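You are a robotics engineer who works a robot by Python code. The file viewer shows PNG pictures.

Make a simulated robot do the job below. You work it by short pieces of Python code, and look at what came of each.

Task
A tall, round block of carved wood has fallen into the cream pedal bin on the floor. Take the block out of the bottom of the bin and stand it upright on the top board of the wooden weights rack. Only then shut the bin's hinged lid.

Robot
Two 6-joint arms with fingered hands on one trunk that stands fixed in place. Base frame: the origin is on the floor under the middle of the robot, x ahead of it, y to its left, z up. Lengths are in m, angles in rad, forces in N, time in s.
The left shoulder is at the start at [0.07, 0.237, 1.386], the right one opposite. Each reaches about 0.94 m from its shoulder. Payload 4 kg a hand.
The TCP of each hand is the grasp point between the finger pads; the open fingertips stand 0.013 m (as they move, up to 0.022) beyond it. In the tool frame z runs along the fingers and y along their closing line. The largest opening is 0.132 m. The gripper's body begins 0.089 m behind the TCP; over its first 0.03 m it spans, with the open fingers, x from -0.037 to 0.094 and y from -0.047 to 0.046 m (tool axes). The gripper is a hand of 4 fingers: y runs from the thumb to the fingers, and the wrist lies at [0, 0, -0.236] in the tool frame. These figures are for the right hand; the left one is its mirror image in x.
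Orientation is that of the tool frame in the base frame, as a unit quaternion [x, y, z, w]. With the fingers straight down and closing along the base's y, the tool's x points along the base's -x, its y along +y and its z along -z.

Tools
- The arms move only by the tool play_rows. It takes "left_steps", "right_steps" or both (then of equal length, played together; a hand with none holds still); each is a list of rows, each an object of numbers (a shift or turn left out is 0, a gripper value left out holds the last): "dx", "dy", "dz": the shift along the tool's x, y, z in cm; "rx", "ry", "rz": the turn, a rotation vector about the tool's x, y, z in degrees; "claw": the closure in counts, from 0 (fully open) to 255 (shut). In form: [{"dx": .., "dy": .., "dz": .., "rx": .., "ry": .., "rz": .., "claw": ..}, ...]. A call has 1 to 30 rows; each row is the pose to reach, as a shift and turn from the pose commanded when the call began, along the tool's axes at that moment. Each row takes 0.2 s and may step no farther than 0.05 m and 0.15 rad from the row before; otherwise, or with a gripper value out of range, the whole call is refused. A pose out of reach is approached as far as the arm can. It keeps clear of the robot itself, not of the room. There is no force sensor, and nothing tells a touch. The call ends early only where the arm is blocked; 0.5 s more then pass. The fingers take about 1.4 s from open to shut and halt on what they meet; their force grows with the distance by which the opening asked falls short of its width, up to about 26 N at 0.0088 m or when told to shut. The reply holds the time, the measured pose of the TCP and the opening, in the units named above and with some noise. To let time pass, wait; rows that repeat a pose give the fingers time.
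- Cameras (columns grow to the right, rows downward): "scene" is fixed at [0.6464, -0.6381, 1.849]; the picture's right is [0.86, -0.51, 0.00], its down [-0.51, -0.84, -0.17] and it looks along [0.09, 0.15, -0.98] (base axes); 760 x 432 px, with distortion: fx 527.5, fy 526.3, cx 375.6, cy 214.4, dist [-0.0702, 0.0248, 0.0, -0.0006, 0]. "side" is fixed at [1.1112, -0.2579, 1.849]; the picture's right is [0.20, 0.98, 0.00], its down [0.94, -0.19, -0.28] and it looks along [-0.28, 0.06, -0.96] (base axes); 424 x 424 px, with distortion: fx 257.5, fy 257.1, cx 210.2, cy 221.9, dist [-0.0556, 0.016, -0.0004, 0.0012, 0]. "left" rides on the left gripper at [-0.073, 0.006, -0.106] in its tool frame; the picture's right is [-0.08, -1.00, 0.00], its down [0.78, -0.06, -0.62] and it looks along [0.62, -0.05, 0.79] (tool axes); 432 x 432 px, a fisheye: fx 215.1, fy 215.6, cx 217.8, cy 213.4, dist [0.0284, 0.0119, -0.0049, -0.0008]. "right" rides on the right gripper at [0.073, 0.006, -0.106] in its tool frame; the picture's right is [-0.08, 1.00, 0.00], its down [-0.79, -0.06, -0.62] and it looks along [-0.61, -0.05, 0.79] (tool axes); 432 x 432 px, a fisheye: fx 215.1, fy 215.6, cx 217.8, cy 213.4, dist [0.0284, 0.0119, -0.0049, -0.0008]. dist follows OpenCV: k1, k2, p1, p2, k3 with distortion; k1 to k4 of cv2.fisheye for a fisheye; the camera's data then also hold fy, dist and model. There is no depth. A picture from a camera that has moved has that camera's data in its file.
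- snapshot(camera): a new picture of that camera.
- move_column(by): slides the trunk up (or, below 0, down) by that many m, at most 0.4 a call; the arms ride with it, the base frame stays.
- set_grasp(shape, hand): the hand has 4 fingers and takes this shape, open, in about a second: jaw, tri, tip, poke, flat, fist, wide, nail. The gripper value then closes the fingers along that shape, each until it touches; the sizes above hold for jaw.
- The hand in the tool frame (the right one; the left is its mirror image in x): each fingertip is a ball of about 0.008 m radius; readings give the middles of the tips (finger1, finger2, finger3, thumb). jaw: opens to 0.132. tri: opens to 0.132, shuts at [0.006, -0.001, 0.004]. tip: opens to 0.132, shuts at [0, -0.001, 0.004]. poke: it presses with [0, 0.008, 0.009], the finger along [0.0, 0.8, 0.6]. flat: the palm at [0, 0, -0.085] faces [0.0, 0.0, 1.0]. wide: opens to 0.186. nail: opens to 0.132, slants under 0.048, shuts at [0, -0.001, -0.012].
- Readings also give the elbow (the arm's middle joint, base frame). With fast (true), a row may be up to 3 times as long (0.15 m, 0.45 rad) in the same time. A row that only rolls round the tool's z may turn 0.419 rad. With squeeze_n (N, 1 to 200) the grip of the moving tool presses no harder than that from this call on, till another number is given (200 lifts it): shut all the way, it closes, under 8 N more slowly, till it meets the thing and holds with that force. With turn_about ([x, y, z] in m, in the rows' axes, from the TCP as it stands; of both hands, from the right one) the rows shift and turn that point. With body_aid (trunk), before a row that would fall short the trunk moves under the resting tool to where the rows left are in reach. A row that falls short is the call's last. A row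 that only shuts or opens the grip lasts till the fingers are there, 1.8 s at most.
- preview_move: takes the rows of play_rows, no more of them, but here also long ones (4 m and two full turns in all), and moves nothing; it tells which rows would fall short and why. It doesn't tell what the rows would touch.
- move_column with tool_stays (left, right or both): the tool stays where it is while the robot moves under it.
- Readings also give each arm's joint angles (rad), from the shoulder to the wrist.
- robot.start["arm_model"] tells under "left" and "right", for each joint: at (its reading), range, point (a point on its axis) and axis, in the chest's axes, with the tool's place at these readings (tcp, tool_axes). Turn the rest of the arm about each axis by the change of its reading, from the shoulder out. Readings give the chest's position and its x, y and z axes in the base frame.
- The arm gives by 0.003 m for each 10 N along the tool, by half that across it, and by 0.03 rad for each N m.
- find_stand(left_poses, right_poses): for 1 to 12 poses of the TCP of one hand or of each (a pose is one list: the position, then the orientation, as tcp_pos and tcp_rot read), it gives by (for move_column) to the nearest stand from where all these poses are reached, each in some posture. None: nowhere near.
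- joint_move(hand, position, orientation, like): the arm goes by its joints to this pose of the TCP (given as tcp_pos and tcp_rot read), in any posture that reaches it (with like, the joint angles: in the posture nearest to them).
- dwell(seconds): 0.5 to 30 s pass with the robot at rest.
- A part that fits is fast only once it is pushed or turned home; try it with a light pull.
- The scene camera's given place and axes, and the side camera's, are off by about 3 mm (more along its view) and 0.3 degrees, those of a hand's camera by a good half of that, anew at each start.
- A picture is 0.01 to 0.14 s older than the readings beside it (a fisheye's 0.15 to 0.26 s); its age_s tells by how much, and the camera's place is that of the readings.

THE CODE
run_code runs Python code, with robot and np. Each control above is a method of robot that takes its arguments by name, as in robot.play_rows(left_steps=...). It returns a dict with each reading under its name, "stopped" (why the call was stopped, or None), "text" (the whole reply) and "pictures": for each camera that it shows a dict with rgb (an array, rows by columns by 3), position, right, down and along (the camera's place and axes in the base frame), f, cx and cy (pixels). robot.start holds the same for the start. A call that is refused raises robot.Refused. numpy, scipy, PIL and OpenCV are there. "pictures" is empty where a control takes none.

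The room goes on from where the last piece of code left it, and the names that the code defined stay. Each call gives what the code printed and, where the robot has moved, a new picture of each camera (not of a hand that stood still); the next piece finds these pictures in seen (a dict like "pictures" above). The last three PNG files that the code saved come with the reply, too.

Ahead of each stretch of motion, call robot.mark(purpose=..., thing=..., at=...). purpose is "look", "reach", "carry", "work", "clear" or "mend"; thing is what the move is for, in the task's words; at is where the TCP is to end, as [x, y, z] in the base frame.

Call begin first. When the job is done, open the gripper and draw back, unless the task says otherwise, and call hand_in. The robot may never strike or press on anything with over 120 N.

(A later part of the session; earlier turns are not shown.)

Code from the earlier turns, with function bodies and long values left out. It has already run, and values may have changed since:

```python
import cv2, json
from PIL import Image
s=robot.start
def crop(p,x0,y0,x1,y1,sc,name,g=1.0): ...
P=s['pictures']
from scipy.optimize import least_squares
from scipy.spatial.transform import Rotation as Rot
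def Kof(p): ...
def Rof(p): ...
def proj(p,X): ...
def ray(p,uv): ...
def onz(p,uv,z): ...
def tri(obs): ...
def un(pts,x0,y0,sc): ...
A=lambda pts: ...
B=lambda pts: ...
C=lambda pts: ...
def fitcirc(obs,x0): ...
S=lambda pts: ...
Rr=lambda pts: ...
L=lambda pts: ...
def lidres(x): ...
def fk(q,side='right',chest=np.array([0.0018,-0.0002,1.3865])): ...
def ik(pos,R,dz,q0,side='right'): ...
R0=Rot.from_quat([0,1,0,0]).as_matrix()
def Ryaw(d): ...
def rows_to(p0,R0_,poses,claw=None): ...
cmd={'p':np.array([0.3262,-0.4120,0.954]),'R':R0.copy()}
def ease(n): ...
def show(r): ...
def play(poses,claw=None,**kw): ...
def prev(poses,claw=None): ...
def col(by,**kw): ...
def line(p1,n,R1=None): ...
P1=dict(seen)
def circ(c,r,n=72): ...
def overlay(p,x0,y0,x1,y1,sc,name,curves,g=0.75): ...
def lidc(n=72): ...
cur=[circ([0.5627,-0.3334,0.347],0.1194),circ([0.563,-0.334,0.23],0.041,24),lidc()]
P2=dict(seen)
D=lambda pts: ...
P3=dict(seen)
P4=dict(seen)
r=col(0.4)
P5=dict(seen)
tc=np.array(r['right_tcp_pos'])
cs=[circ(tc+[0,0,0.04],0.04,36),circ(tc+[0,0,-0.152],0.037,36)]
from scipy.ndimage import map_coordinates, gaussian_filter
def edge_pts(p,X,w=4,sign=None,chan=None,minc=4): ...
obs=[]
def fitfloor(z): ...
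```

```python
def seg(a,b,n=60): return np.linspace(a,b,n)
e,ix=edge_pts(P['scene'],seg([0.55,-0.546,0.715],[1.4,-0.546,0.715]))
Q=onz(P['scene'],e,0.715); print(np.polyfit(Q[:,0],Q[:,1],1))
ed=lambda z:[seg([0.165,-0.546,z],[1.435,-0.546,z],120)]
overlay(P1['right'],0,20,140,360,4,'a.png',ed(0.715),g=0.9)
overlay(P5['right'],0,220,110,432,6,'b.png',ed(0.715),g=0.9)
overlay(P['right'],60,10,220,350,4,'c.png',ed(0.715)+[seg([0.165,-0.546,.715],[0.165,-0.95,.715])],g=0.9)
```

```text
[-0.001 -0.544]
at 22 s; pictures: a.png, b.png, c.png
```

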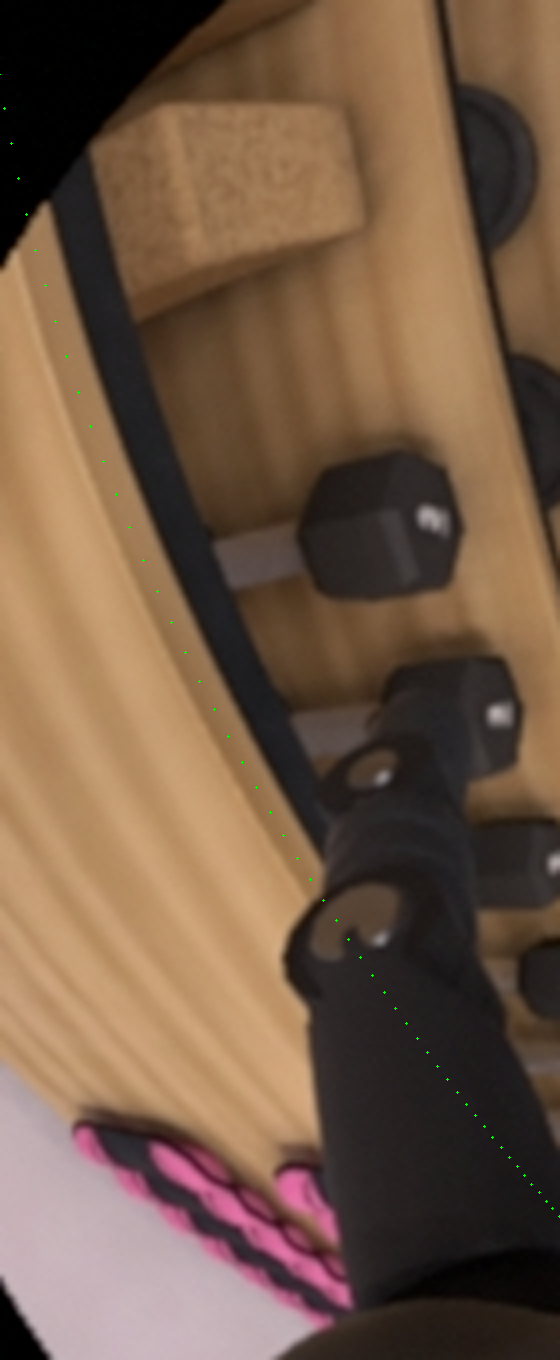

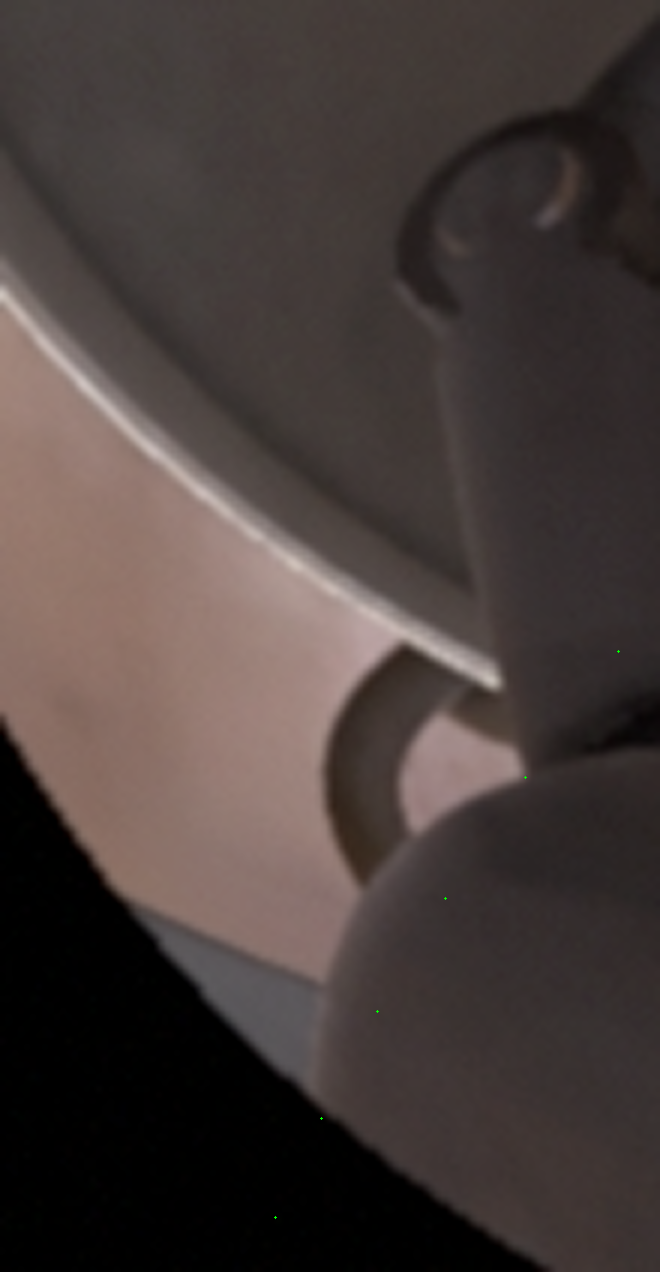

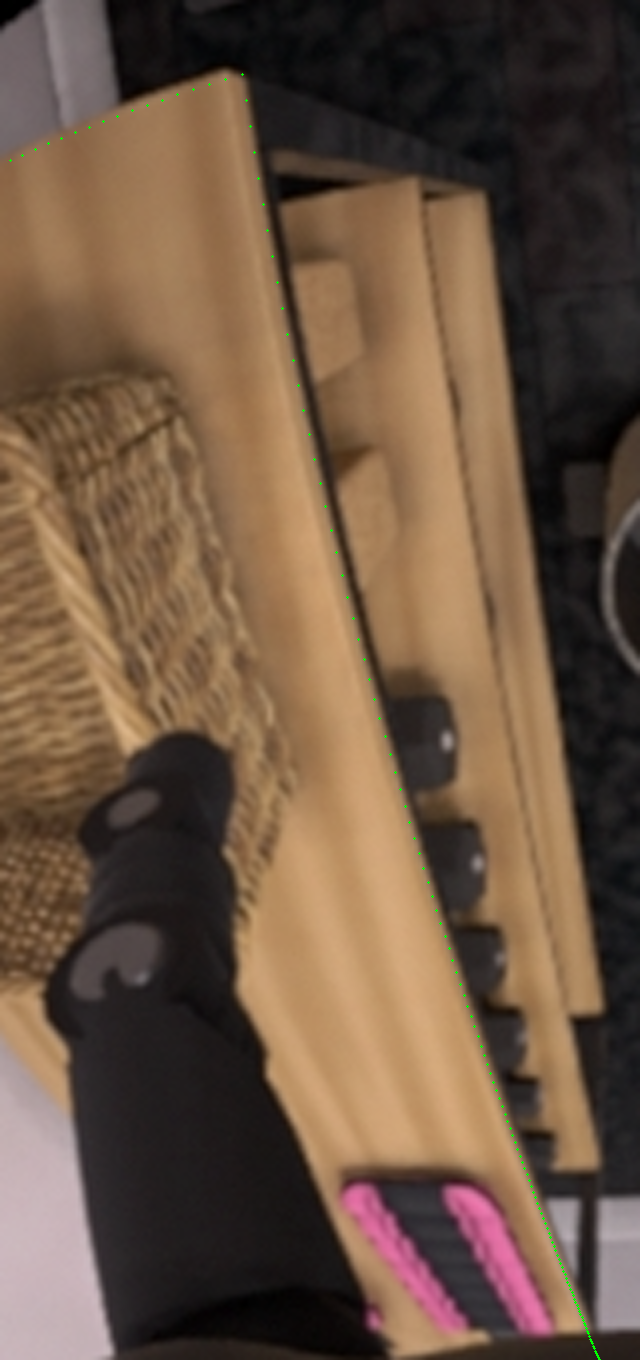

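```python
P5=dict(seen)
def strip(p,name,y=-0.548):
    xs=np.linspace(0.2,1.3,550); zs=np.linspace(0.77,0.66,221)
    X=np.array([[x,y,z] for z in zs for x in xs]); uv=proj(p,X).reshape(len(zs),len(xs),2).astype(np.float32)
    im=cv2.remap(p['rgb'],uv[...,0],uv[...,1],cv2.INTER_CUBIC)
    return im,xs,zs
ims=[]
for Pn in [P,P1,P5]:
    im,xs,zs=strip(Pn['right'],'')
    im=cv2.resize(im,None,fx=2,fy=1.5); 
    for z in [0.70,0.71,0.72,0.73,0.74]:
        yy=int((0.77-z)/0.11*220*1.5); im[yy,::12]=(0,255,0); cv2.putText(im,str(z),(0,yy),0,0.4,(0,255,0))
    ims.append(im)
Image.fromarray(np.vstack(ims)).save('a.png')
for Pn in [P,P1,P5]: print(Pn['right']['position'])
```

```text
[ 0.252 -0.408  1.06 ]
[ 0.487 -0.328  0.904]
[ 0.49  -0.328  0.791]
at 22 s; pictures: a.png
```

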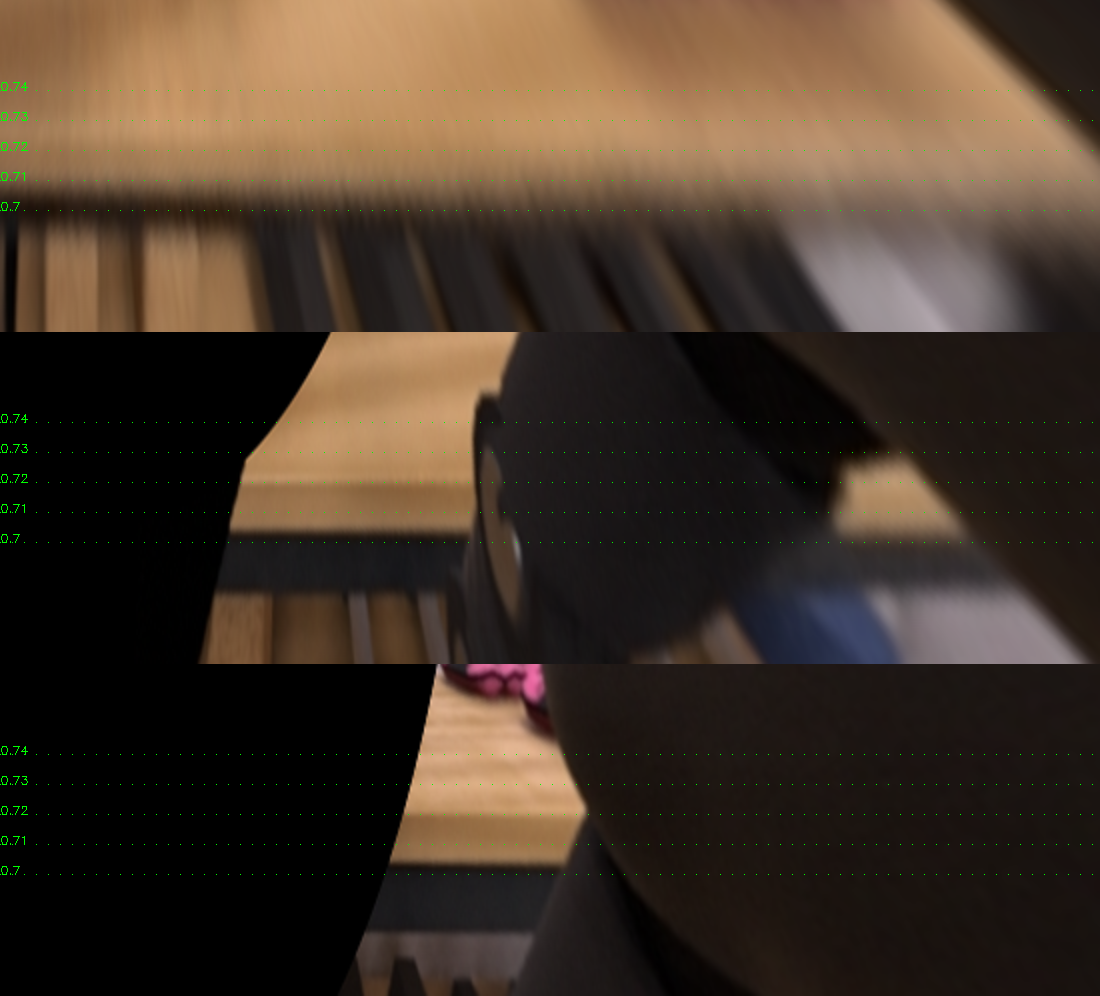

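```python
def bez(ctrl,n):
    from math import comb
    ctrl=np.array(ctrl,float);m=len(ctrl)-1
    t=np.linspace(0,1,400); Pp=sum(comb(m,i)*np.outer((1-t)**(m-i)*t**i,ctrl[i]) for i in range(m+1))
    sl=np.r_[0,np.cumsum(np.linalg.norm(np.diff(Pp,axis=0),axis=1))]
    return np.array([np.interp(ease(n)*sl[-1],sl,Pp[:,k]) for k in range(3)]).T
off=np.array(r['right_tcp_pos'])-cmd['p']; print(off,cmd['p'])
end=np.array([0.605,-0.648,0.895])
pts=bez([cmd['p'],[0.60,-0.335,0.86],[0.64,-0.42,0.95],[0.608,-0.645,0.965],end],20)
q=r['right_joint angles']
for p in pts:
    q,e,pp=ik(p,R0,-0.125,q); print(p,q,round(e,4),pp[3])
ps=[(p,R0) for p in pts]
prev(ps+[(end-[0,0,0.022],R0)])
```

```text
[-0.001  0.001 -0.001] [ 0.565 -0.333  0.688]
[ 0.566 -0.333  0.691] [ 0.359  0.195  0.     1.248  0.182 -1.613 -1.632] 0.0 [ 0.224 -0.306  0.944]
[ 0.568 -0.333  0.7  ] [ 0.364  0.197  0.     1.266  0.185 -1.635 -1.63 ] 0.0 [ 0.226 -0.307  0.945]
[ 0.571 -0.334  0.714] [ 0.373  0.203  0.     1.293  0.189 -1.672 -1.626] 0.0 [ 0.229 -0.309  0.946]
[ 0.575 -0.336  0.733] [ 0.389  0.211  0.     1.324  0.197 -1.719 -1.623] 0.0 [ 0.233 -0.312  0.95 ]
[ 0.58  -0.34   0.757] [ 0.413  0.225  0.     1.355  0.21  -1.774 -1.62 ] 0.0 [ 0.24  -0.317  0.954]
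[ 0.587 -0.347  0.784] [ 0.446  0.246  0.     1.38   0.229 -1.832 -1.619] 0.0 [ 0.25  -0.324  0.962]
[ 0.594 -0.359  0.814] [ 0.488  0.276  0.     1.394  0.256 -1.888 -1.621] 0.0 [ 0.261 -0.334  0.972]
[ 0.601 -0.377  0.843] [ 0.537  0.317  0.     1.391  0.291 -1.937 -1.63 ] 0.0 [ 0.272 -0.348  0.985]
[ 0.607 -0.401  0.87 ] [ 0.588  0.368  0.     1.37   0.331 -1.971 -1.649] 0.0 [ 0.283 -0.366  1.001]
[ 0.612 -0.431  0.894] [ 0.639  0.425  0.     1.33   0.37  -1.987 -1.679] 0.0 [ 0.291 -0.385  1.018]
[ 0.615 -0.464  0.912] [ 0.686  0.484  0.     1.272  0.404 -1.987 -1.721] 0.0 [ 0.297 -0.404  1.036]
[ 0.616 -0.499  0.924] [ 0.73   0.538  0.     1.2    0.427 -1.971 -1.774] 0.0 [ 0.3   -0.421  1.053]
[ 0.616 -0.533  0.932] [ 0.773  0.585  0.     1.115  0.438 -1.944 -1.835] 0.0 [ 0.302 -0.435  1.07 ]
[ 0.614 -0.566  0.934] [ 0.815  0.623  0.     1.02   0.437 -1.906 -1.9  ] 0.0 [ 0.305 -0.446  1.085]
[ 0.612 -0.594  0.932] [ 0.856  0.651  0.     0.919  0.427 -1.86  -1.964] 0.0 [ 0.307 -0.454  1.099]
[ 0.61  -0.618  0.927] [ 0.896  0.669  0.     0.817  0.41  -1.808 -2.023] 0.0 [ 0.31  -0.459  1.111]
[ 0.607 -0.636  0.917] [ 0.93   0.679  0.     0.723  0.392 -1.753 -2.07 ] 0.0 [ 0.314 -0.462  1.12 ]
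[ 0.606 -0.645  0.906] [ 0.949  0.681  0.     0.654  0.379 -1.707 -2.099] 0.0 [ 0.316 -0.462  1.125]
[ 0.605 -0.648  0.898] [ 0.954  0.679  0.     0.621  0.374 -1.68  -2.11 ] 0.0 [ 0.317 -0.462  1.126]
[ 0.605 -0.648  0.895] [ 0.954  0.678  0.     0.613  0.373 -1.672 -2.112] 0.0 [ 0.317 -0.462  1.126]
every row is in reach
right fingertips at the last pose, as now bent (base frame): [[0.58, -0.612, 0.868], [0.603, -0.602, 0.868], [0.626, -0.607, 0.868], [0.603, -0.691, 0.87]]
at 22 s; pictures: scene, side
```

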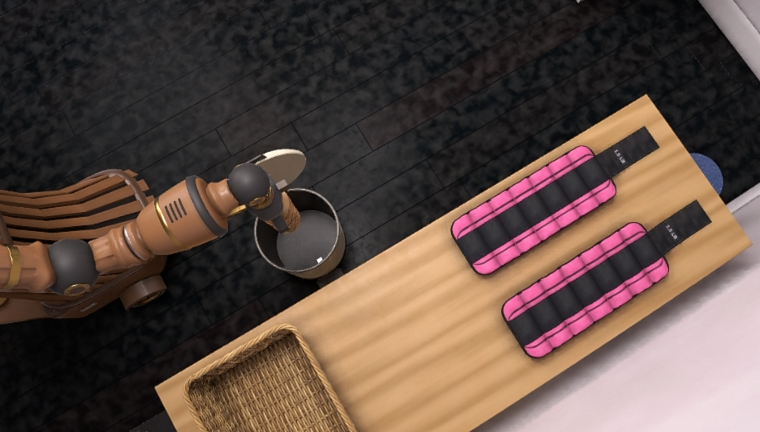

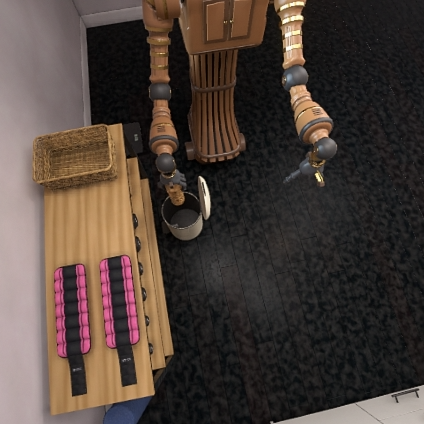

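```python
r=play(ps)
```

```text
clock: 27.1
left_tcp_pos: [0.6975, 0.2381, 0.8275]
left_tcp_rot: [-0.001, 1.0, 0.001, -0.001]
left_finger_gap: 0.1319
left_shape: jaw
left_fingertips: [[-0.0226, 0.0743, 0.0054], [0.0003, 0.075, 0.0049], [0.0232, 0.074, 0.0046], [-0.0001, -0.076, 0.0042]]
left_joint angles: [0.833, 0.0, 0.0, 0.899, 
stopped None
clock 27.1
right_tcp_pos [0.6047, -0.6462, 0.8928]
right_tcp_rot [-0.001, 1.0, 0.002, 0.0]
right_finger_gap 0.0655
right_fingertips [[0.0224, 0.0359, 0.0049], [-0.0006, 0.0452, 0.005], [-0.0231, 0.0411, 0.0045], [-0.0004, -0.043, 0.0042]]
right_joint angles [0.946, 0.681, 0.0, 0.632, 0.379, -1.686, -2.107]
right_elbow [0.3116, -0.4615, 1.1214]
chest position [0.0018, -0.0022, 1.2582]
trunk travel left (down, up) [-0.744, 0.196]
left_tcp_pos [0.6975, 0.2381, 0.8275]
at 27 s; pictures: scene, right, side
```

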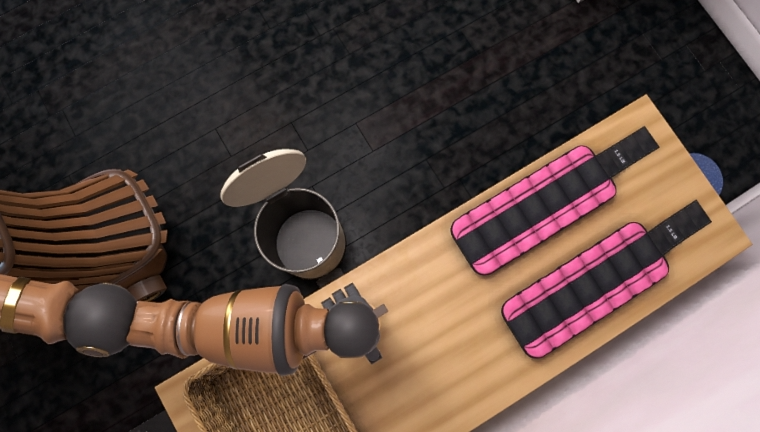

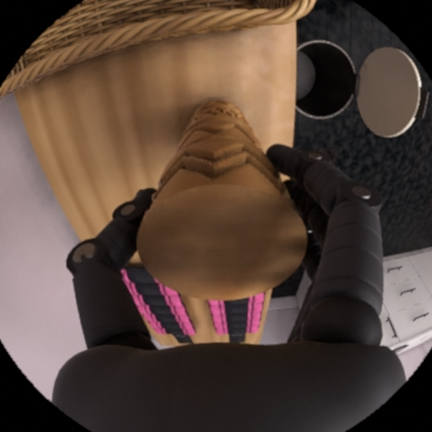

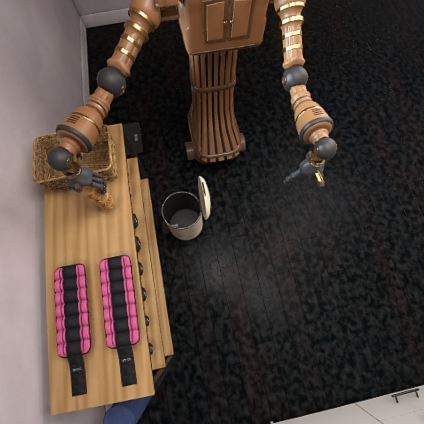

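```python
P6=dict(seen)
r=play(line(cmd['p']-[0,0,0.0185],5))
pn=robot.snapshot(camera='right')['pictures']['right']
ims=[cv2.resize((255*(x['rgb'][85:310,120:320]/255.)**0.7).astype(np.uint8),None,fx=2.5,fy=2.5,interpolation=cv2.INTER_CUBIC) for x in [P4['right'],P6['right'],pn]]
Image.fromarray(np.hstack(ims)).save('a.png')
```

```text
clock: 28.4
left_tcp_pos: [0.6991, 0.2372, 0.8282]
left_tcp_rot: [0.0, 1.0, 0.0, 0.0]
left_finger_gap: 0.1319
left_shape: jaw
left_fingertips: [[-0.0226, 0.0743, 0.0054], [0.0003, 0.075, 0.0049], [0.0232, 0.074, 0.0046], [-0.0001, -0.076, 0.0042]]
left_joint angles: [0.834, 0.0, 0.0, 0.897, 0.0, -1.
stopped None
clock 28.4
right_tcp_pos [0.6032, -0.6483, 0.8822]
right_tcp_rot [0.0, 1.0, 0.001, 0.001]
right_finger_gap 0.0654
right_fingertips [[0.0224, 0.0359, 0.0049], [-0.0006, 0.0452, 0.005], [-0.0231, 0.0411, 0.0045], [-0.0004, -0.043, 0.0042]]
right_joint angles [0.944, 0.675, 0.0, 0.599, 0.377, -1.648, -2.115]
right_elbow [0.3173, -0.4584, 1.1203]
chest position [-0.0004, 0.0011, 1.2584]
trunk travel left (down, up) [-0.744, 0.196]
left_tcp_pos [0.6991, 0.2372, 0.8282]
at 28 s; pictures: scene, right, side, a.png
```

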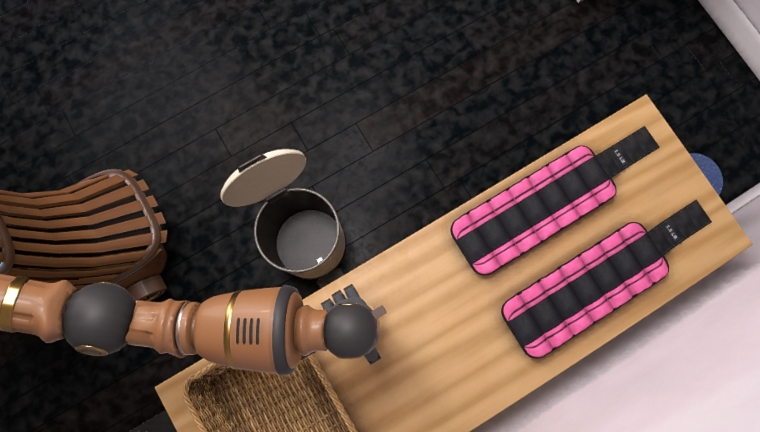

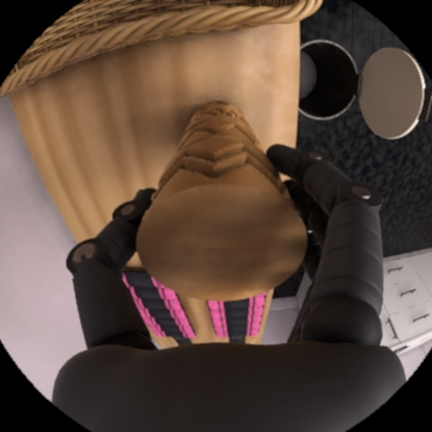

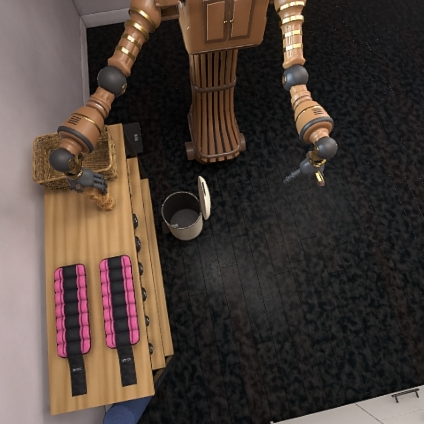

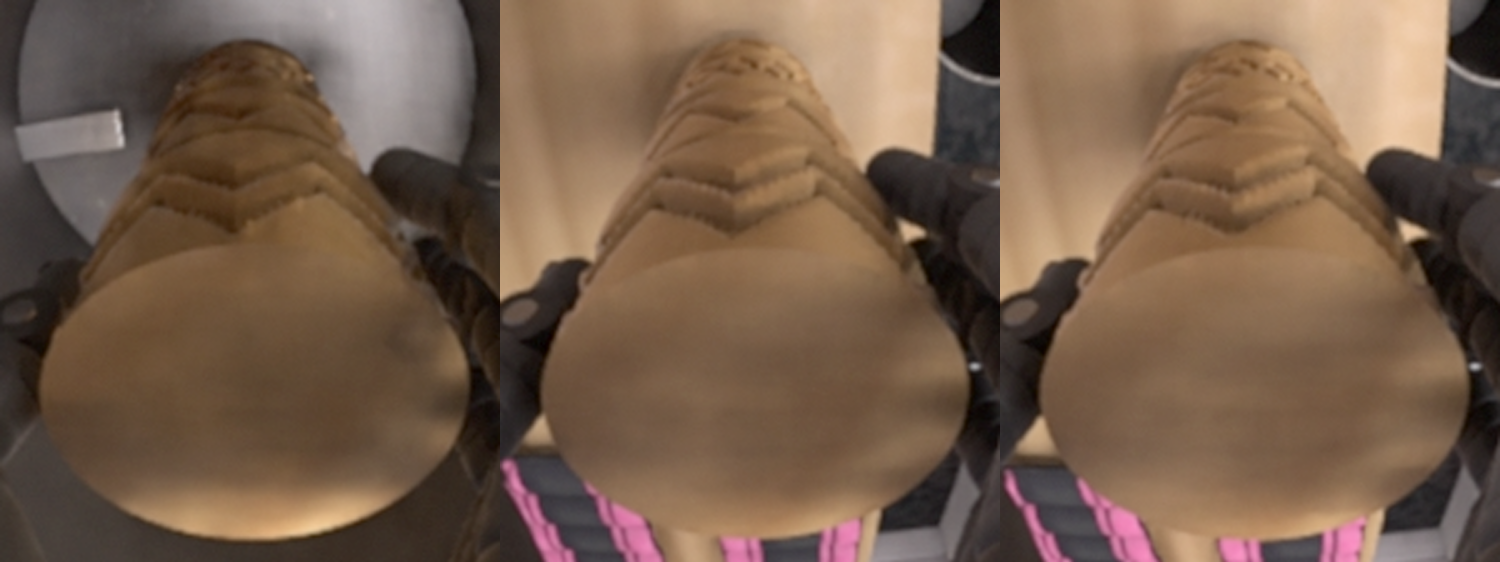

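```python
P7=dict(seen)
H=np.array([0.563,-0.2105,0.349])
def er(th): th=np.radians(th); return np.array([0,-np.cos(th),np.sin(th)])
def nn(th): th=np.radians(th); return np.array([0,np.sin(th),np.cos(th)])
X1=np.array([1.,0,0])
def lidring(th,R=0.1236,h=0,n=72):
    t=np.linspace(0,2*np.pi,n); return H+0.1236*er(th)+h*nn(th)+R*(np.outer(np.cos(t),er(th))+np.outer(np.sin(t),X1))
rings=[lidring(95),lidring(95,0.1236,0.012),lidring(95,0.08,0.03)]
overlay(P['side'],185,168,225,228,16,'a.png',rings,g=1.2)
overlay(P5['right'],270,25,390,200,6,'b.png',rings,g=1.2)
# finger joints in the tool frame
def intool(p,r_,uv,x):
    Rt=Rot.from_quat(r_['right_tcp_rot']).as_matrix(); c=Rt.T@(p['position']-np.array(r_['right_tcp_pos'])); d=ray(p,uv)@Rt
    return c+d*((x-c[0])/d[:,0])[:,None]
print('thumb open',intool(P['right'],s,[[104,198],[93,213],[90,251],[112,335]],0.010))
print('thumb grip',intool(P7['right'],r,[[146,195],[127,210],[85,254],[112,335]],0.010))
print('f1 open',intool(P['right'],s,[[337,152],[356,160],[374,196],[342,320]],0.033))
print('f1 grip',intool(P7['right'],r,[[278,153],[317,156],[364,195],[342,320]],0.033))
crop(P7['right'],40,120,400,360,3,'c.png',0.5)
```

```text
thumb open [[ 0.01  -0.075 -0.001]
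 [ 0.01  -0.075 -0.016]
 [ 0.01  -0.062 -0.046]
 [ 0.01  -0.036 -0.084]]
thumb grip [[ 0.01  -0.042 -0.003]
 [ 0.01  -0.05  -0.017]
 [ 0.01  -0.062 -0.049]
 [ 0.01  -0.034 -0.085]]
f1 open [[ 0.033  0.063 -0.007]
 [ 0.033  0.069 -0.017]
 [ 0.033  0.059 -0.049]
 [ 0.033  0.025 -0.091]]
f1 grip [[ 0.033  0.032 -0.009]
 [ 0.033  0.051 -0.013]
 [ 0.033  0.057 -0.048]
 [ 0.033  0.028 -0.091]]
at 28 s; pictures: a.png, b.png, c.png
```

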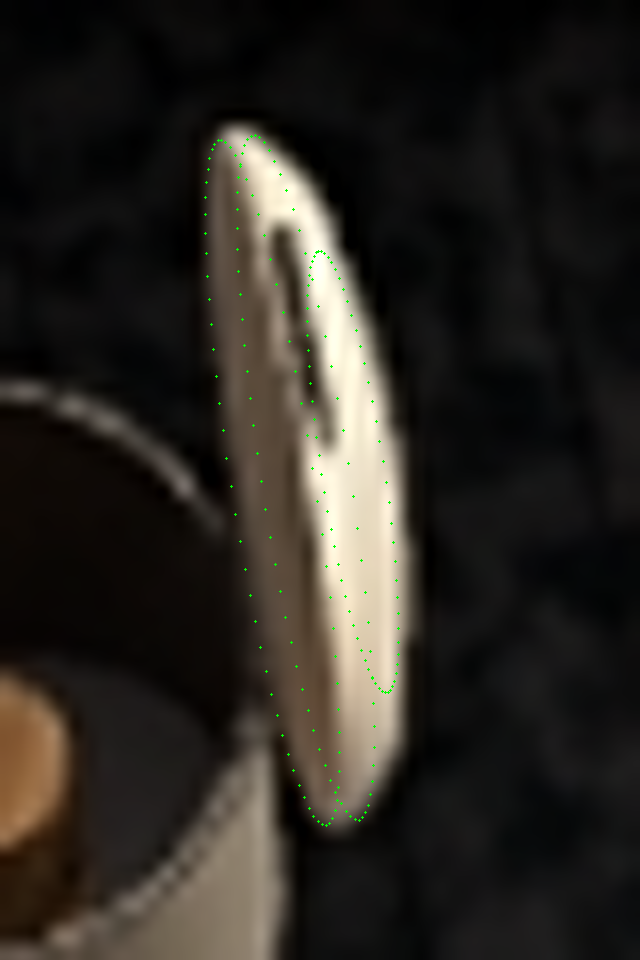

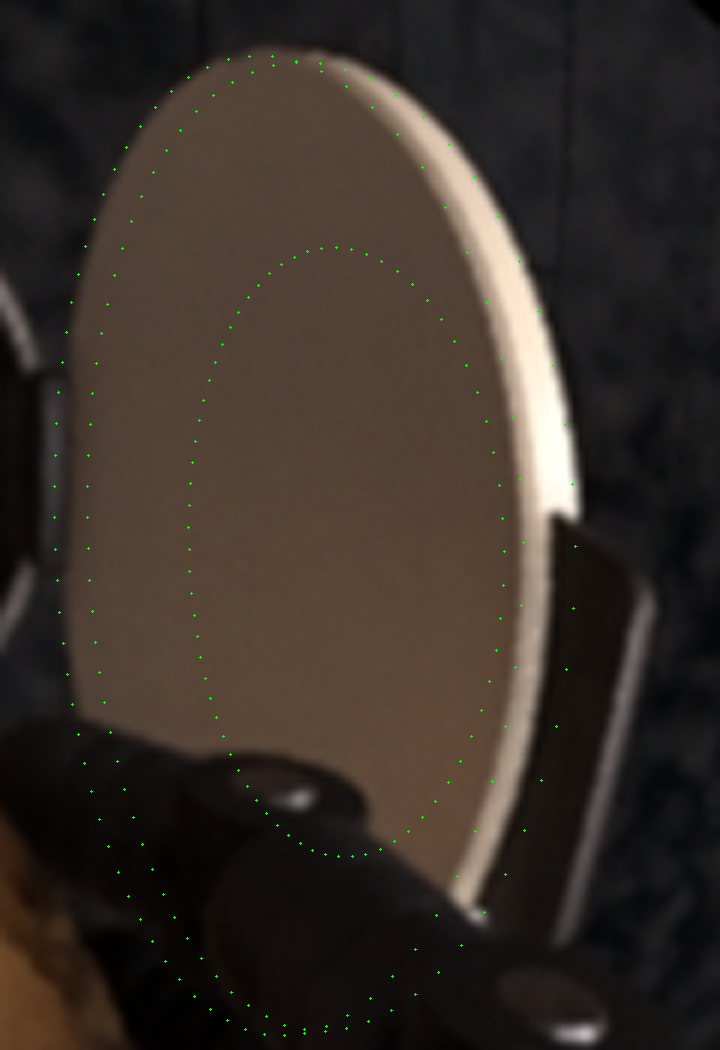

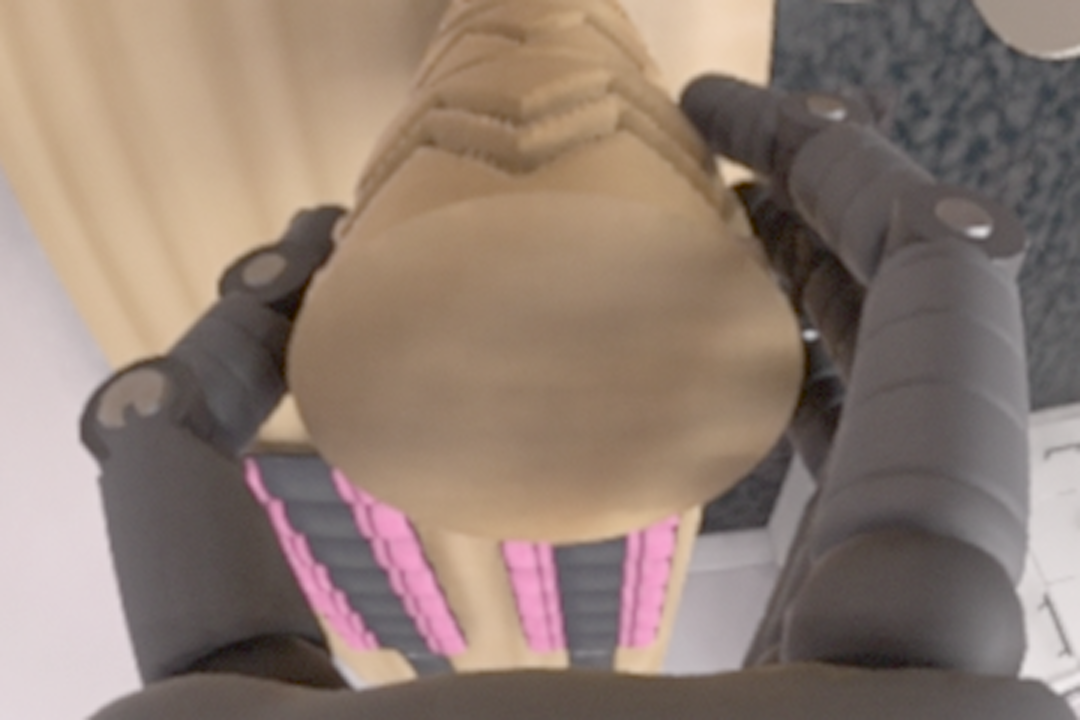

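```python
LC=0.1236
def lidpose(th,gap,h_thumb=-0.011,pitch=38,yaw=10,e=0.181,x=0.478):
    p_,y_=np.radians([pitch,yaw]); d=np.array([np.cos(p_)*np.cos(y_),np.cos(p_)*np.sin(y_),-np.sin(p_)])
    n=nn(th); y=n-d*(n@d); y/=np.linalg.norm(y); R=np.c_[np.cross(y,d),y,d]
    tt=H+e*er(th)+h_thumb*n; tt[0]=x
    return tt-R@np.array([0,-(gap/2+0.009),0.004]),R
def handspheres(p,R,gap):
    g=gap/2+0.008; out=[]
    dj=np.interp(g,[0.008,0.032,0.043,0.075],[0.028,0.045,0.051,0.075]); mj=np.interp(g,[0.008,0.043,0.075],[0.052,0.062,0.062])
    for nm,x,sg in [('thumb',0,-1),('f1',0.023,1),('f2',0,1),('f3',-0.023,1)]:
        ch=np.array([[x,sg*g,0.004],[x,sg*dj,-0.015],[x,sg*mj,-0.048],[x,sg*0.034,-0.088]])
        for a,b in zip(ch[:-1],ch[1:]):
            for t in [0,.33,.66]: out.append((nm,p+R@(a+(b-a)*t),0.0085))
    for c,rr,nm in [([0,0,-0.125],0.048,'palm'),([0.075,0.006,-0.108],0.022,'cam'),([0.05,0,-0.14],0.015,'cam'),([0,0,-0.18],0.04,'wr'),([0,0,-0.236],0.047,'wr')]:
        out.append((nm,p+R@np.array(c),rr))
    return out
def lidcloud(th):
    pts=[lidring(th,rr,0,90) for rr in np.arange(0.0036,0.1237,0.004)]
    pts+=[lidring(th,rr,np.interp(rr,[0,0.05,0.08,0.105,0.1236],[0.036,0.034,0.030,0.023,0.012]),90) for rr in np.arange(0.0036,0.1237,0.004)]
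    pts+=[lidring(th,0.1236,0.006,180)]
    pts+=[[H+e*er(th)+0.008*nn(th)+x*X1 for e in [0.25,0.258,0.265] for x in np.linspace(-.035,.035,12)]]
    return np.vstack(pts)
bincloud=np.vstack([circ([0.5627,-0.3334,z],0.122,200) for z in [0.349,0.34,0.32,0.3,0.27]])
def boxd(c,lo,hi): return np.linalg.norm(np.maximum(0,np.maximum(np.array(lo)-c,c-np.array(hi))))
def check(p,R,gap,th,dz,q):
    q,e,pp=ik(p,R,dz,q); sp=handspheres(p,R,gap)
    sp+=[('arm',pp[5]+(pp[3]-pp[5])*t,0.068) for t in [0.3,0.45,0.6]]+[('arm',pp[3],0.055)]
    lc=lidcloud(th); d={}
    for nm,c,rr in sp:
        k='lid-'+(nm if nm in('thumb','f1','f2','f3') else 'body'); d[k]=min(d.get(k,9),np.linalg.norm(lc-c,axis=1).min()-rr)
        d['bin']=min(d.get('bin',9),np.linalg.norm(bincloud-c,axis=1).min()-rr)
        d['rack']=min(d.get('rack',9),boxd(c,[0.16,-0.96,0],[1.44,-0.546,0.721])-rr,boxd(c,[0.25,-0.93,0.7],[0.495,-0.575,0.855])-rr)
        d['block']=min(d.get('block',9),np.hypot(max(0,np.hypot(c[0]-0.604,c[1]+0.648)-0.041),max(0,c[2]-0.92,0.72-c[2]))-rr)
    return q,e,pp,{k:int(round(v*1000)) for k,v in d.items()}
q=[0,0,0,2,0,-0.8,-1.57]
for th in [95,85,70,55,40,25,15,9]:
    p,R=lidpose(th,0.05); q,e,pp,d=check(p,R,0.05,th,-0.425,q); print(th,p,q,round(e,4),pp[3],d)
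```

```text
95 [ 0.47  -0.173  0.534] [-0.443 -0.193  0.     2.257  0.114 -0.939 -1.896] 0.0 [-0.051 -0.168  0.631] {'lid-thumb': 2, 'bin': 176, 'rack': 284, 'block': 422, 'lid-f1': 27, 'lid-f2': 25, 'lid-f3': 25, 'lid-body': 64}
85 [ 0.473 -0.204  0.536] [-0.428 -0.002  0.     2.261  0.17  -0.94  -1.605] 0.0 [-0.049 -0.236  0.623] {'lid-thumb': 2, 'bin': 171, 'rack': 242, 'block': 398, 'lid-f1': 25, 'lid-f2': 24, 'lid-f3': 24, 'lid-body': 62}
70 [ 0.477 -0.251  0.528] [-0.428  0.266  0.     2.221  0.258 -0.866 -1.205] 0.0 [-0.044 -0.331  0.634] {'lid-thumb': 2, 'bin': 160, 'rack': 174, 'block': 368, 'lid-f1': 22, 'lid-f2': 21, 'lid-f3': 21, 'lid-body': 59}
55 [ 0.481 -0.294  0.508] [-0.443  0.459  0.     2.135  0.337 -0.737 -0.885] 0.0 [-0.038 -0.396  0.658] {'lid-thumb': 2, 'bin': 139, 'rack': 121, 'block': 337, 'lid-f1': 18, 'lid-f2': 16, 'lid-f3': 17, 'lid-body': 56}
40 [ 0.486 -0.331  0.479] [-0.445  0.553  0.     2.011  0.424 -0.603 -0.665] 0.0 [-0.032 -0.425  0.673] {'lid-thumb': 2, 'bin': 105, 'rack': 87, 'block': 319, 'lid-f1': 12, 'lid-f2': 12, 'lid-f3': 12, 'lid-body': 55}
25 [ 0.49  -0.36   0.441] [-0.42   0.564  0.     1.858  0.552 -0.491 -0.543] 0.0 [-0.024 -0.429  0.673] {'lid-thumb': 2, 'bin': 62, 'rack': 69, 'block': 315, 'lid-f1': 7, 'lid-f2': 7, 'lid-f3': 8, 'lid-body': 54}
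15 [ 0.493 -0.375  0.413] [-0.39   0.543  0.     1.745  0.67  -0.431 -0.505] 0.0 [-0.016 -0.422  0.666] {'lid-thumb': 2, 'bin': 31, 'rack': 64, 'block': 321, 'lid-f1': 4, 'lid-f2': 4, 'lid-f3': 6, 'lid-body': 53}
9 [ 0.494 -0.382  0.395] [-0.367  0.523  0.     1.673  0.754 -0.4   -0.496] 0.0 [-0.011 -0.416  0.661] {'lid-thumb': 1, 'bin': 12, 'rack': 63, 'block': 328, 'lid-f1': 2, 'lid-f2': 3, 'lid-f3': 5, 'lid-body': 53}
at 28 s; pictures: none, as the robot has not moved
```

```python
def arcpose(th,gap=0.05,h=-0.011):
    return lidpose(th,gap,h,pitch=np.interp(th,[9,95],[38,44]),yaw=np.interp(th,[9,55,95],[8,9,18]),e=0.181,x=np.interp(th,[9,50,95],[0.478,0.48,0.494]))
q=[0,0,0,2,0,-0.8,-1.57]
for th in [95,85,70,55,40,25,15,9]:
    p,R=arcpose(th); q,e,pp,d=check(p,R,0.05,th,-0.425,q); print(th,p,q,round(e,4),pp[3],d)
pL,RL=arcpose(95,0.05,-0.018)
print(pL,check(pL,RL,0.132,95,-0.425,[0,0,0,2,0,-0.8,-1.57])[3])
for dzz in [0.02,0.05,0.1,0.15]: print(dzz,check(pL+[0,0,dzz],RL,0.132,95,-0.425+dzz,[0,0,0,2,0,-0.8,-1.57])[3])
pS=cmd['p']+[0,0,0.006]
n=20
pts=bez([pS,pS+[0,0,0.13],pS+[0.02,0.02,0.13],[0.60,-0.42,0.96],pL+[0,0,0.30]],n)
rv=Rot.from_matrix(RL@R0.T).as_rotvec()
fr=np.clip((np.arange(1,n+1)-4)/(n-4),0,1); fr=0.5-0.5*np.cos(np.pi*fr**0.85)
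away=[(p,Rot.from_rotvec(rv*f).as_matrix()@R0) for p,f in zip(pts,fr)]
q=r['right_joint angles']
for p,R in away:
    q,e,pp,d=check(p,R,0.132,95,-0.125,q); print(p,q,round(e,4),pp[3],d['block'],d['rack'])
print(np.linalg.norm(np.diff(pts,axis=0),axis=1).max())
prev(away)
```

```text
95 [ 0.484 -0.173  0.537] [-0.311 -0.063  0.     2.238  0.212 -1.169 -1.775] 0.0 [-0.008 -0.214  0.612] {'lid-thumb': 2, 'bin': 174, 'rack': 255, 'block': 411, 'lid-f1': 23, 'lid-f2': 22, 'lid-f3': 22, 'lid-body': 52}
85 [ 0.485 -0.205  0.537] [-0.323  0.086  0.     2.241  0.263 -1.119 -1.545] 0.0 [-0.012 -0.268  0.613] {'lid-thumb': 2, 'bin': 171, 'rack': 219, 'block': 388, 'lid-f1': 23, 'lid-f2': 22, 'lid-f3': 22, 'lid-body': 53}
70 [ 0.485 -0.251  0.528] [-0.359  0.291  0.     2.21   0.315 -0.994 -1.215] 0.0 [-0.02  -0.34   0.629] {'lid-thumb': 2, 'bin': 161, 'rack': 164, 'block': 357, 'lid-f1': 21, 'lid-f2': 19, 'lid-f3': 19, 'lid-body': 52}
55 [ 0.486 -0.294  0.507] [-0.399  0.434  0.     2.138  0.328 -0.844 -0.907] 0.0 [-0.026 -0.387  0.65 ] {'lid-thumb': 2, 'bin': 139, 'rack': 124, 'block': 334, 'lid-f1': 16, 'lid-f2': 15, 'lid-f3': 15, 'lid-body': 53}
40 [ 0.488 -0.331  0.478] [-0.42   0.533  0.     2.019  0.397 -0.678 -0.663] 0.0 [-0.026 -0.419  0.667] {'lid-thumb': 2, 'bin': 106, 'rack': 92, 'block': 317, 'lid-f1': 11, 'lid-f2': 10, 'lid-f3': 11, 'lid-body': 54}
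25 [ 0.492 -0.36   0.441] [-0.409  0.548  0.     1.868  0.491 -0.532 -0.495] 0.0 [-0.022 -0.424  0.669] {'lid-thumb': 2, 'bin': 62, 'rack': 75, 'block': 315, 'lid-f1': 6, 'lid-f2': 6, 'lid-f3': 7, 'lid-body': 53}
15 [ 0.494 -0.375  0.413] [-0.387  0.528  0.     1.755  0.585 -0.446 -0.424] 0.0 [-0.016 -0.417  0.663] {'lid-thumb': 2, 'bin': 31, 'rack': 69, 'block': 322, 'lid-f1': 3, 'lid-f2': 4, 'lid-f3': 5, 'lid-body': 53}
9 [ 0.494 -0.382  0.395] [-0.369  0.509  0.     1.683  0.66  -0.4   -0.401] 0.0 [-0.012 -0.411  0.659] {'lid-thumb': 1, 'bin': 12, 'rack': 68, 'block': 330, 'lid-f1': 2, 'lid-f2': 3, 'lid-f3': 5, 'lid-body': 53}
[ 0.484 -0.18   0.538] {'lid-thumb': 48, 'bin': 170, 'rack': 246, 'block': 401, 'lid-f1': 57, 'lid-f2': 55, 'lid-f3': 55, 'lid-body': 54}
0.02 {'lid-thumb': 50, 'bin': 190, 'rack': 246, 'block': 392, 'lid-f1': 60, 'lid-f2': 59, 'lid-f3': 61, 'lid-body': 68}
0.05 {'lid-thumb': 52, 'bin': 220, 'rack': 246, 'block': 381, 'lid-f1': 67, 'lid-f2': 68, 'lid-f3': 71, 'lid-body': 90}
0.1 {'lid-thumb': 67, 'bin': 270, 'rack': 249, 'block': 368, 'lid-f1': 87, 'lid-f2': 88, 'lid-f3': 87, 'lid-body': 125}
0.15 {'lid-thumb': 91, 'bin': 319, 'rack': 258, 'block': 360, 'lid-f1': 111, 'lid-f2': 113, 'lid-f3': 119, 'lid-body': 161}
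[ 0.605 -0.648  0.886] [ 0.953  0.673  0.     0.59   0.37  -1.648 -2.117] 0.0 [ 0.318 -0.46   1.125] 17 83
[ 0.605 -0.648  0.897] [ 0.954  0.679  0.     0.618  0.373 -1.677 -2.111] 0.0 [ 0.317 -0.462  1.126] 20 87
[ 0.605 -0.647  0.915] [ 0.96   0.686  0.     0.658  0.376 -1.721 -2.103] 0.0 [ 0.316 -0.464  1.129] 24 95
[ 0.607 -0.644  0.939] [ 0.972  0.693  0.     0.708  0.376 -1.78  -2.09 ] 0.0 [ 0.317 -0.466  1.132] 24 111
[ 0.608 -0.633  0.966] [ 0.956  0.702  0.     0.816  0.412 -1.856 -2.052] 0.0 [ 0.313 -0.468  1.13 ] 37 132
[ 0.609 -0.603  0.982] [ 0.871  0.71   0.     1.012  0.509 -1.925 -1.953] 0.0 [ 0.299 -0.471  1.111] 49 151
[ 0.605 -0.563  0.982] [ 0.749  0.72   0.     1.221  0.628 -1.942 -1.824] 0.0 [ 0.278 -0.473  1.086] 47 156
[ 0.598 -0.522  0.974] [ 0.622  0.731  0.     1.415  0.734 -1.911 -1.694] 0.0 [ 0.252 -0.476  1.063] 40 146
[ 0.59  -0.479  0.962] [ 0.497  0.738  0.     1.592  0.806 -1.845 -1.576] 0.0 [ 0.225 -0.478  1.044] 56 134
[ 0.579 -0.437  0.948] [ 0.376  0.733  0.     1.751  0.833 -1.76  -1.478] 0.0 [ 0.198 -0.477  1.026] 92 131
[ 0.567 -0.395  0.933] [ 0.263  0.707  0.     1.89   0.81  -1.673 -1.406] 0.0 [ 0.172 -0.47   1.007] 133 142
[ 0.555 -0.354  0.917] [ 0.16   0.652  0.     2.006  0.742 -1.595 -1.366] 0.0 [ 0.148 -0.454  0.985] 174 150
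[ 0.542 -0.317  0.901] [ 0.065  0.565  0.     2.096  0.642 -1.53  -1.365] 0.0 [ 0.122 -0.429  0.962] 213 167
[ 0.529 -0.283  0.886] [-0.021  0.453  0.     2.162  0.53  -1.469 -1.402] 0.0 [ 0.096 -0.394  0.939] 249 187
[ 0.517 -0.253  0.873] [-0.101  0.33   0.     2.205  0.425 -1.405 -1.468] 0.0 [ 0.068 -0.353  0.921] 281 211
[ 0.506 -0.227  0.861] [-0.171  0.213  0.     2.229  0.342 -1.337 -1.549] 0.0 [ 0.043 -0.312  0.911] 308 241
[ 0.497 -0.207  0.851] [-0.23   0.113  0.     2.239  0.286 -1.27  -1.627] 0.0 [ 0.021 -0.277  0.908] 330 267
[ 0.49  -0.192  0.844] [-0.274  0.038  0.     2.241  0.253 -1.215 -1.691] 0.0 [ 0.005 -0.251  0.908] 346 285
[ 0.486 -0.183  0.839] [-0.301 -0.007  0.     2.24   0.238 -1.179 -1.733] 0.0 [-0.005 -0.234  0.91 ] 356 293
[ 0.484 -0.18   0.838] [-0.31  -0.022  0.     2.24   0.233 -1.167 -1.748] 0.0 [-0.008 -0.229  0.911] 359 296
0.04617106276943271
every row is in reach
right fingertips at the last pose, as now bent (base frame): [[0.462, -0.146, 0.822], [0.477, -0.136, 0.839], [0.494, -0.138, 0.855], [0.493, -0.222, 0.831]]
at 28 s; pictures: scene, side
```

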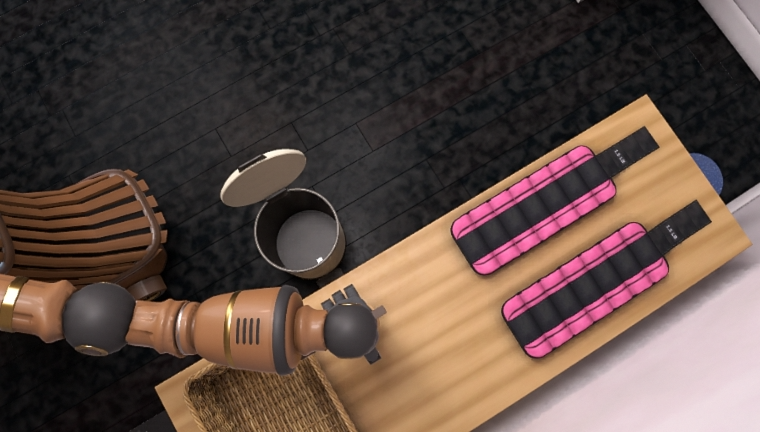

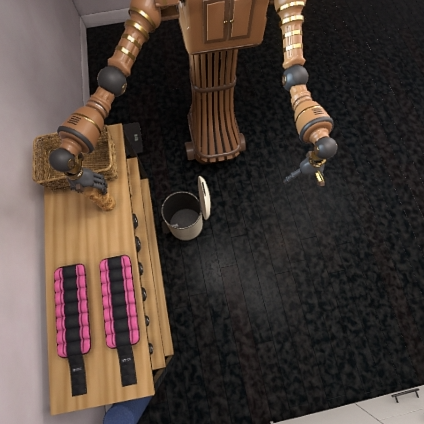

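```python
robot.mark(purpose='clear',thing='the round block of carved wood, standing on the top board',at=[0.608,-0.633,0.966])
r=play([(cmd['p'],cmd['R'])],claw=[0])
```

```text
clock: 31.0
left_tcp_pos: [0.6989, 0.2361, 0.8273]
left_tcp_rot: [0.0, 1.0, 0.0, 0.0]
left_finger_gap: 0.1319
left_shape: jaw
left_fingertips: [[-0.0226, 0.0743, 0.0054], [0.0003, 0.075, 0.0049], [0.0232, 0.074, 0.0046], [-0.0001, -0.076, 0.0042]]
left_joint angles: [0.833, 0.0, 0.0, 0.899, 0.0, -1.
stopped None
clock 31.0
right_tcp_pos [0.6019, -0.6486, 0.8758]
right_tcp_rot [0.0, 1.0, 0.001, 0.0]
right_finger_gap 0.1313
right_fingertips [[0.0234, 0.0737, 0.0069], [-0.0009, 0.0739, 0.0054], [-0.0234, 0.0743, 0.0049], [0.0004, -0.0756, 0.0033]]
right_joint angles [0.941, 0.675, 0.0, 0.588, 0.377, -1.637, -2.119]
right_elbow [0.3173, -0.4584, 1.1203]
chest position [0.0008, 0.0001, 1.258]
trunk travel left (down, up) [-0.744, 0.196]
left_tcp_pos [0.6989, 0.2361, 0.8273]
at 31 s; pictures: scene, right, side
```

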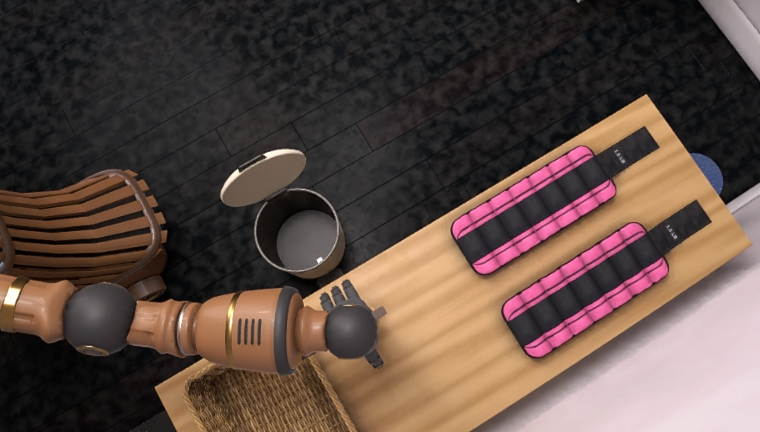

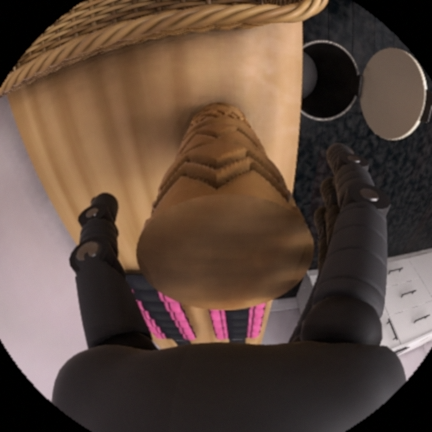

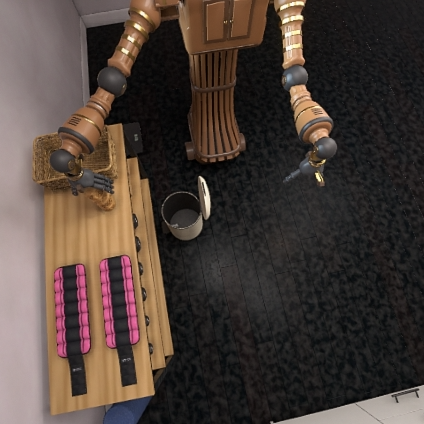

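```python
robot.mark(purpose='reach',thing="the bin's hinged lid",at=[float(v) for v in np.round(pL,3)])
r=play(away)
```

```text
clock: 35.4
left_tcp_pos: [0.699, 0.237, 0.8271]
left_tcp_rot: [0.0, 1.0, 0.0, -0.001]
left_finger_gap: 0.1319
left_shape: jaw
left_fingertips: [[-0.0226, 0.0743, 0.0054], [0.0003, 0.075, 0.0049], [0.0232, 0.074, 0.0046], [-0.0001, -0.076, 0.0042]]
left_joint angles: [0.836, 0.0, 0.0, 0.895, 0.0, -1
stopped None
clock 35.4
right_tcp_pos [0.4828, -0.1825, 0.8359]
right_tcp_rot [-0.07, 0.918, 0.09, 0.379]
right_finger_gap 0.1313
right_fingertips [[0.0234, 0.0737, 0.0069], [-0.0009, 0.0739, 0.0054], [-0.0234, 0.0743, 0.0049], [0.0004, -0.0756, 0.0033]]
right_joint angles [-0.312, -0.023, 0.0, 2.25, 0.227, -1.175, -1.744]
right_elbow [-0.0111, -0.2296, 0.9085]
chest position [0.0008, 0.0002, 1.258]
trunk travel left (down, up) [-0.744, 0.196]
left_tcp_pos [0.699, 0.237, 0.8271]
at 35 s; pictures: scene, right, side
```

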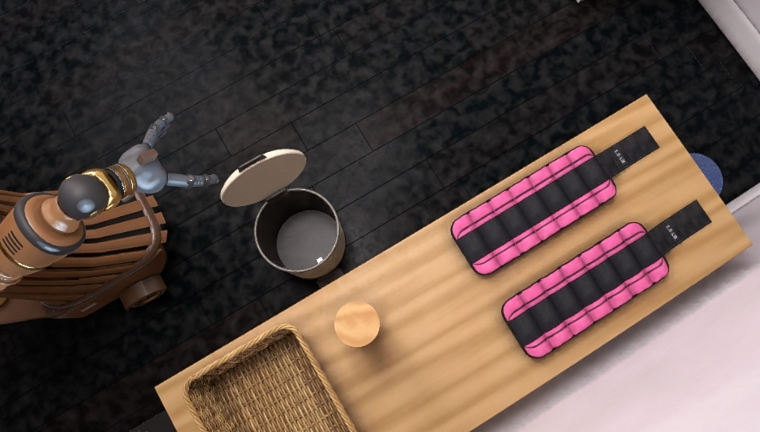

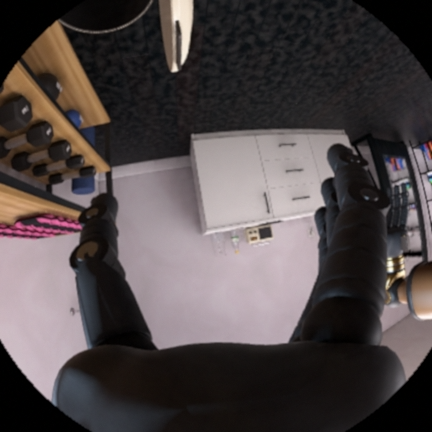

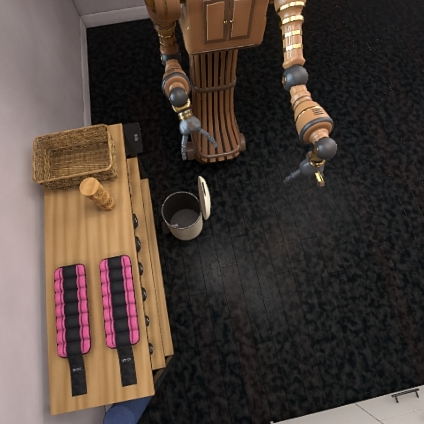

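```python
r=col(-0.30)
pn=robot.snapshot(camera='right')['pictures']['right']
overlay(pn,60,0,400,360,3,'a.png',[lidring(95),lidring(95,0.1236,0.012),lidring(95,0.08,0.03),cur[0]],g=0.7)
```

```text
stopped None
clock 39.6
right_tcp_pos [0.4822, -0.1823, 0.5373]
right_tcp_rot [-0.07, 0.918, 0.09, 0.379]
right_finger_gap 0.1313
right_fingertips [[0.0234, 0.0737, 0.0069], [-0.0009, 0.0739, 0.0054], [-0.0234, 0.0743, 0.0049], [0.0004, -0.0756, 0.0033]]
right_joint angles [-0.314, -0.023, 0.0, 2.239, 0.229, -1.164, -1.745]
right_elbow [-0.0121, -0.2284, 0.6107]
chest position [-0.0001, -0.0004, 0.9621]
trunk travel left (down, up) [-0.444, 0.496]
left_tcp_pos [0.6992, 0.2366, 0.5277]
at 40 s; pictures: scene, right, left, side, a.png
```

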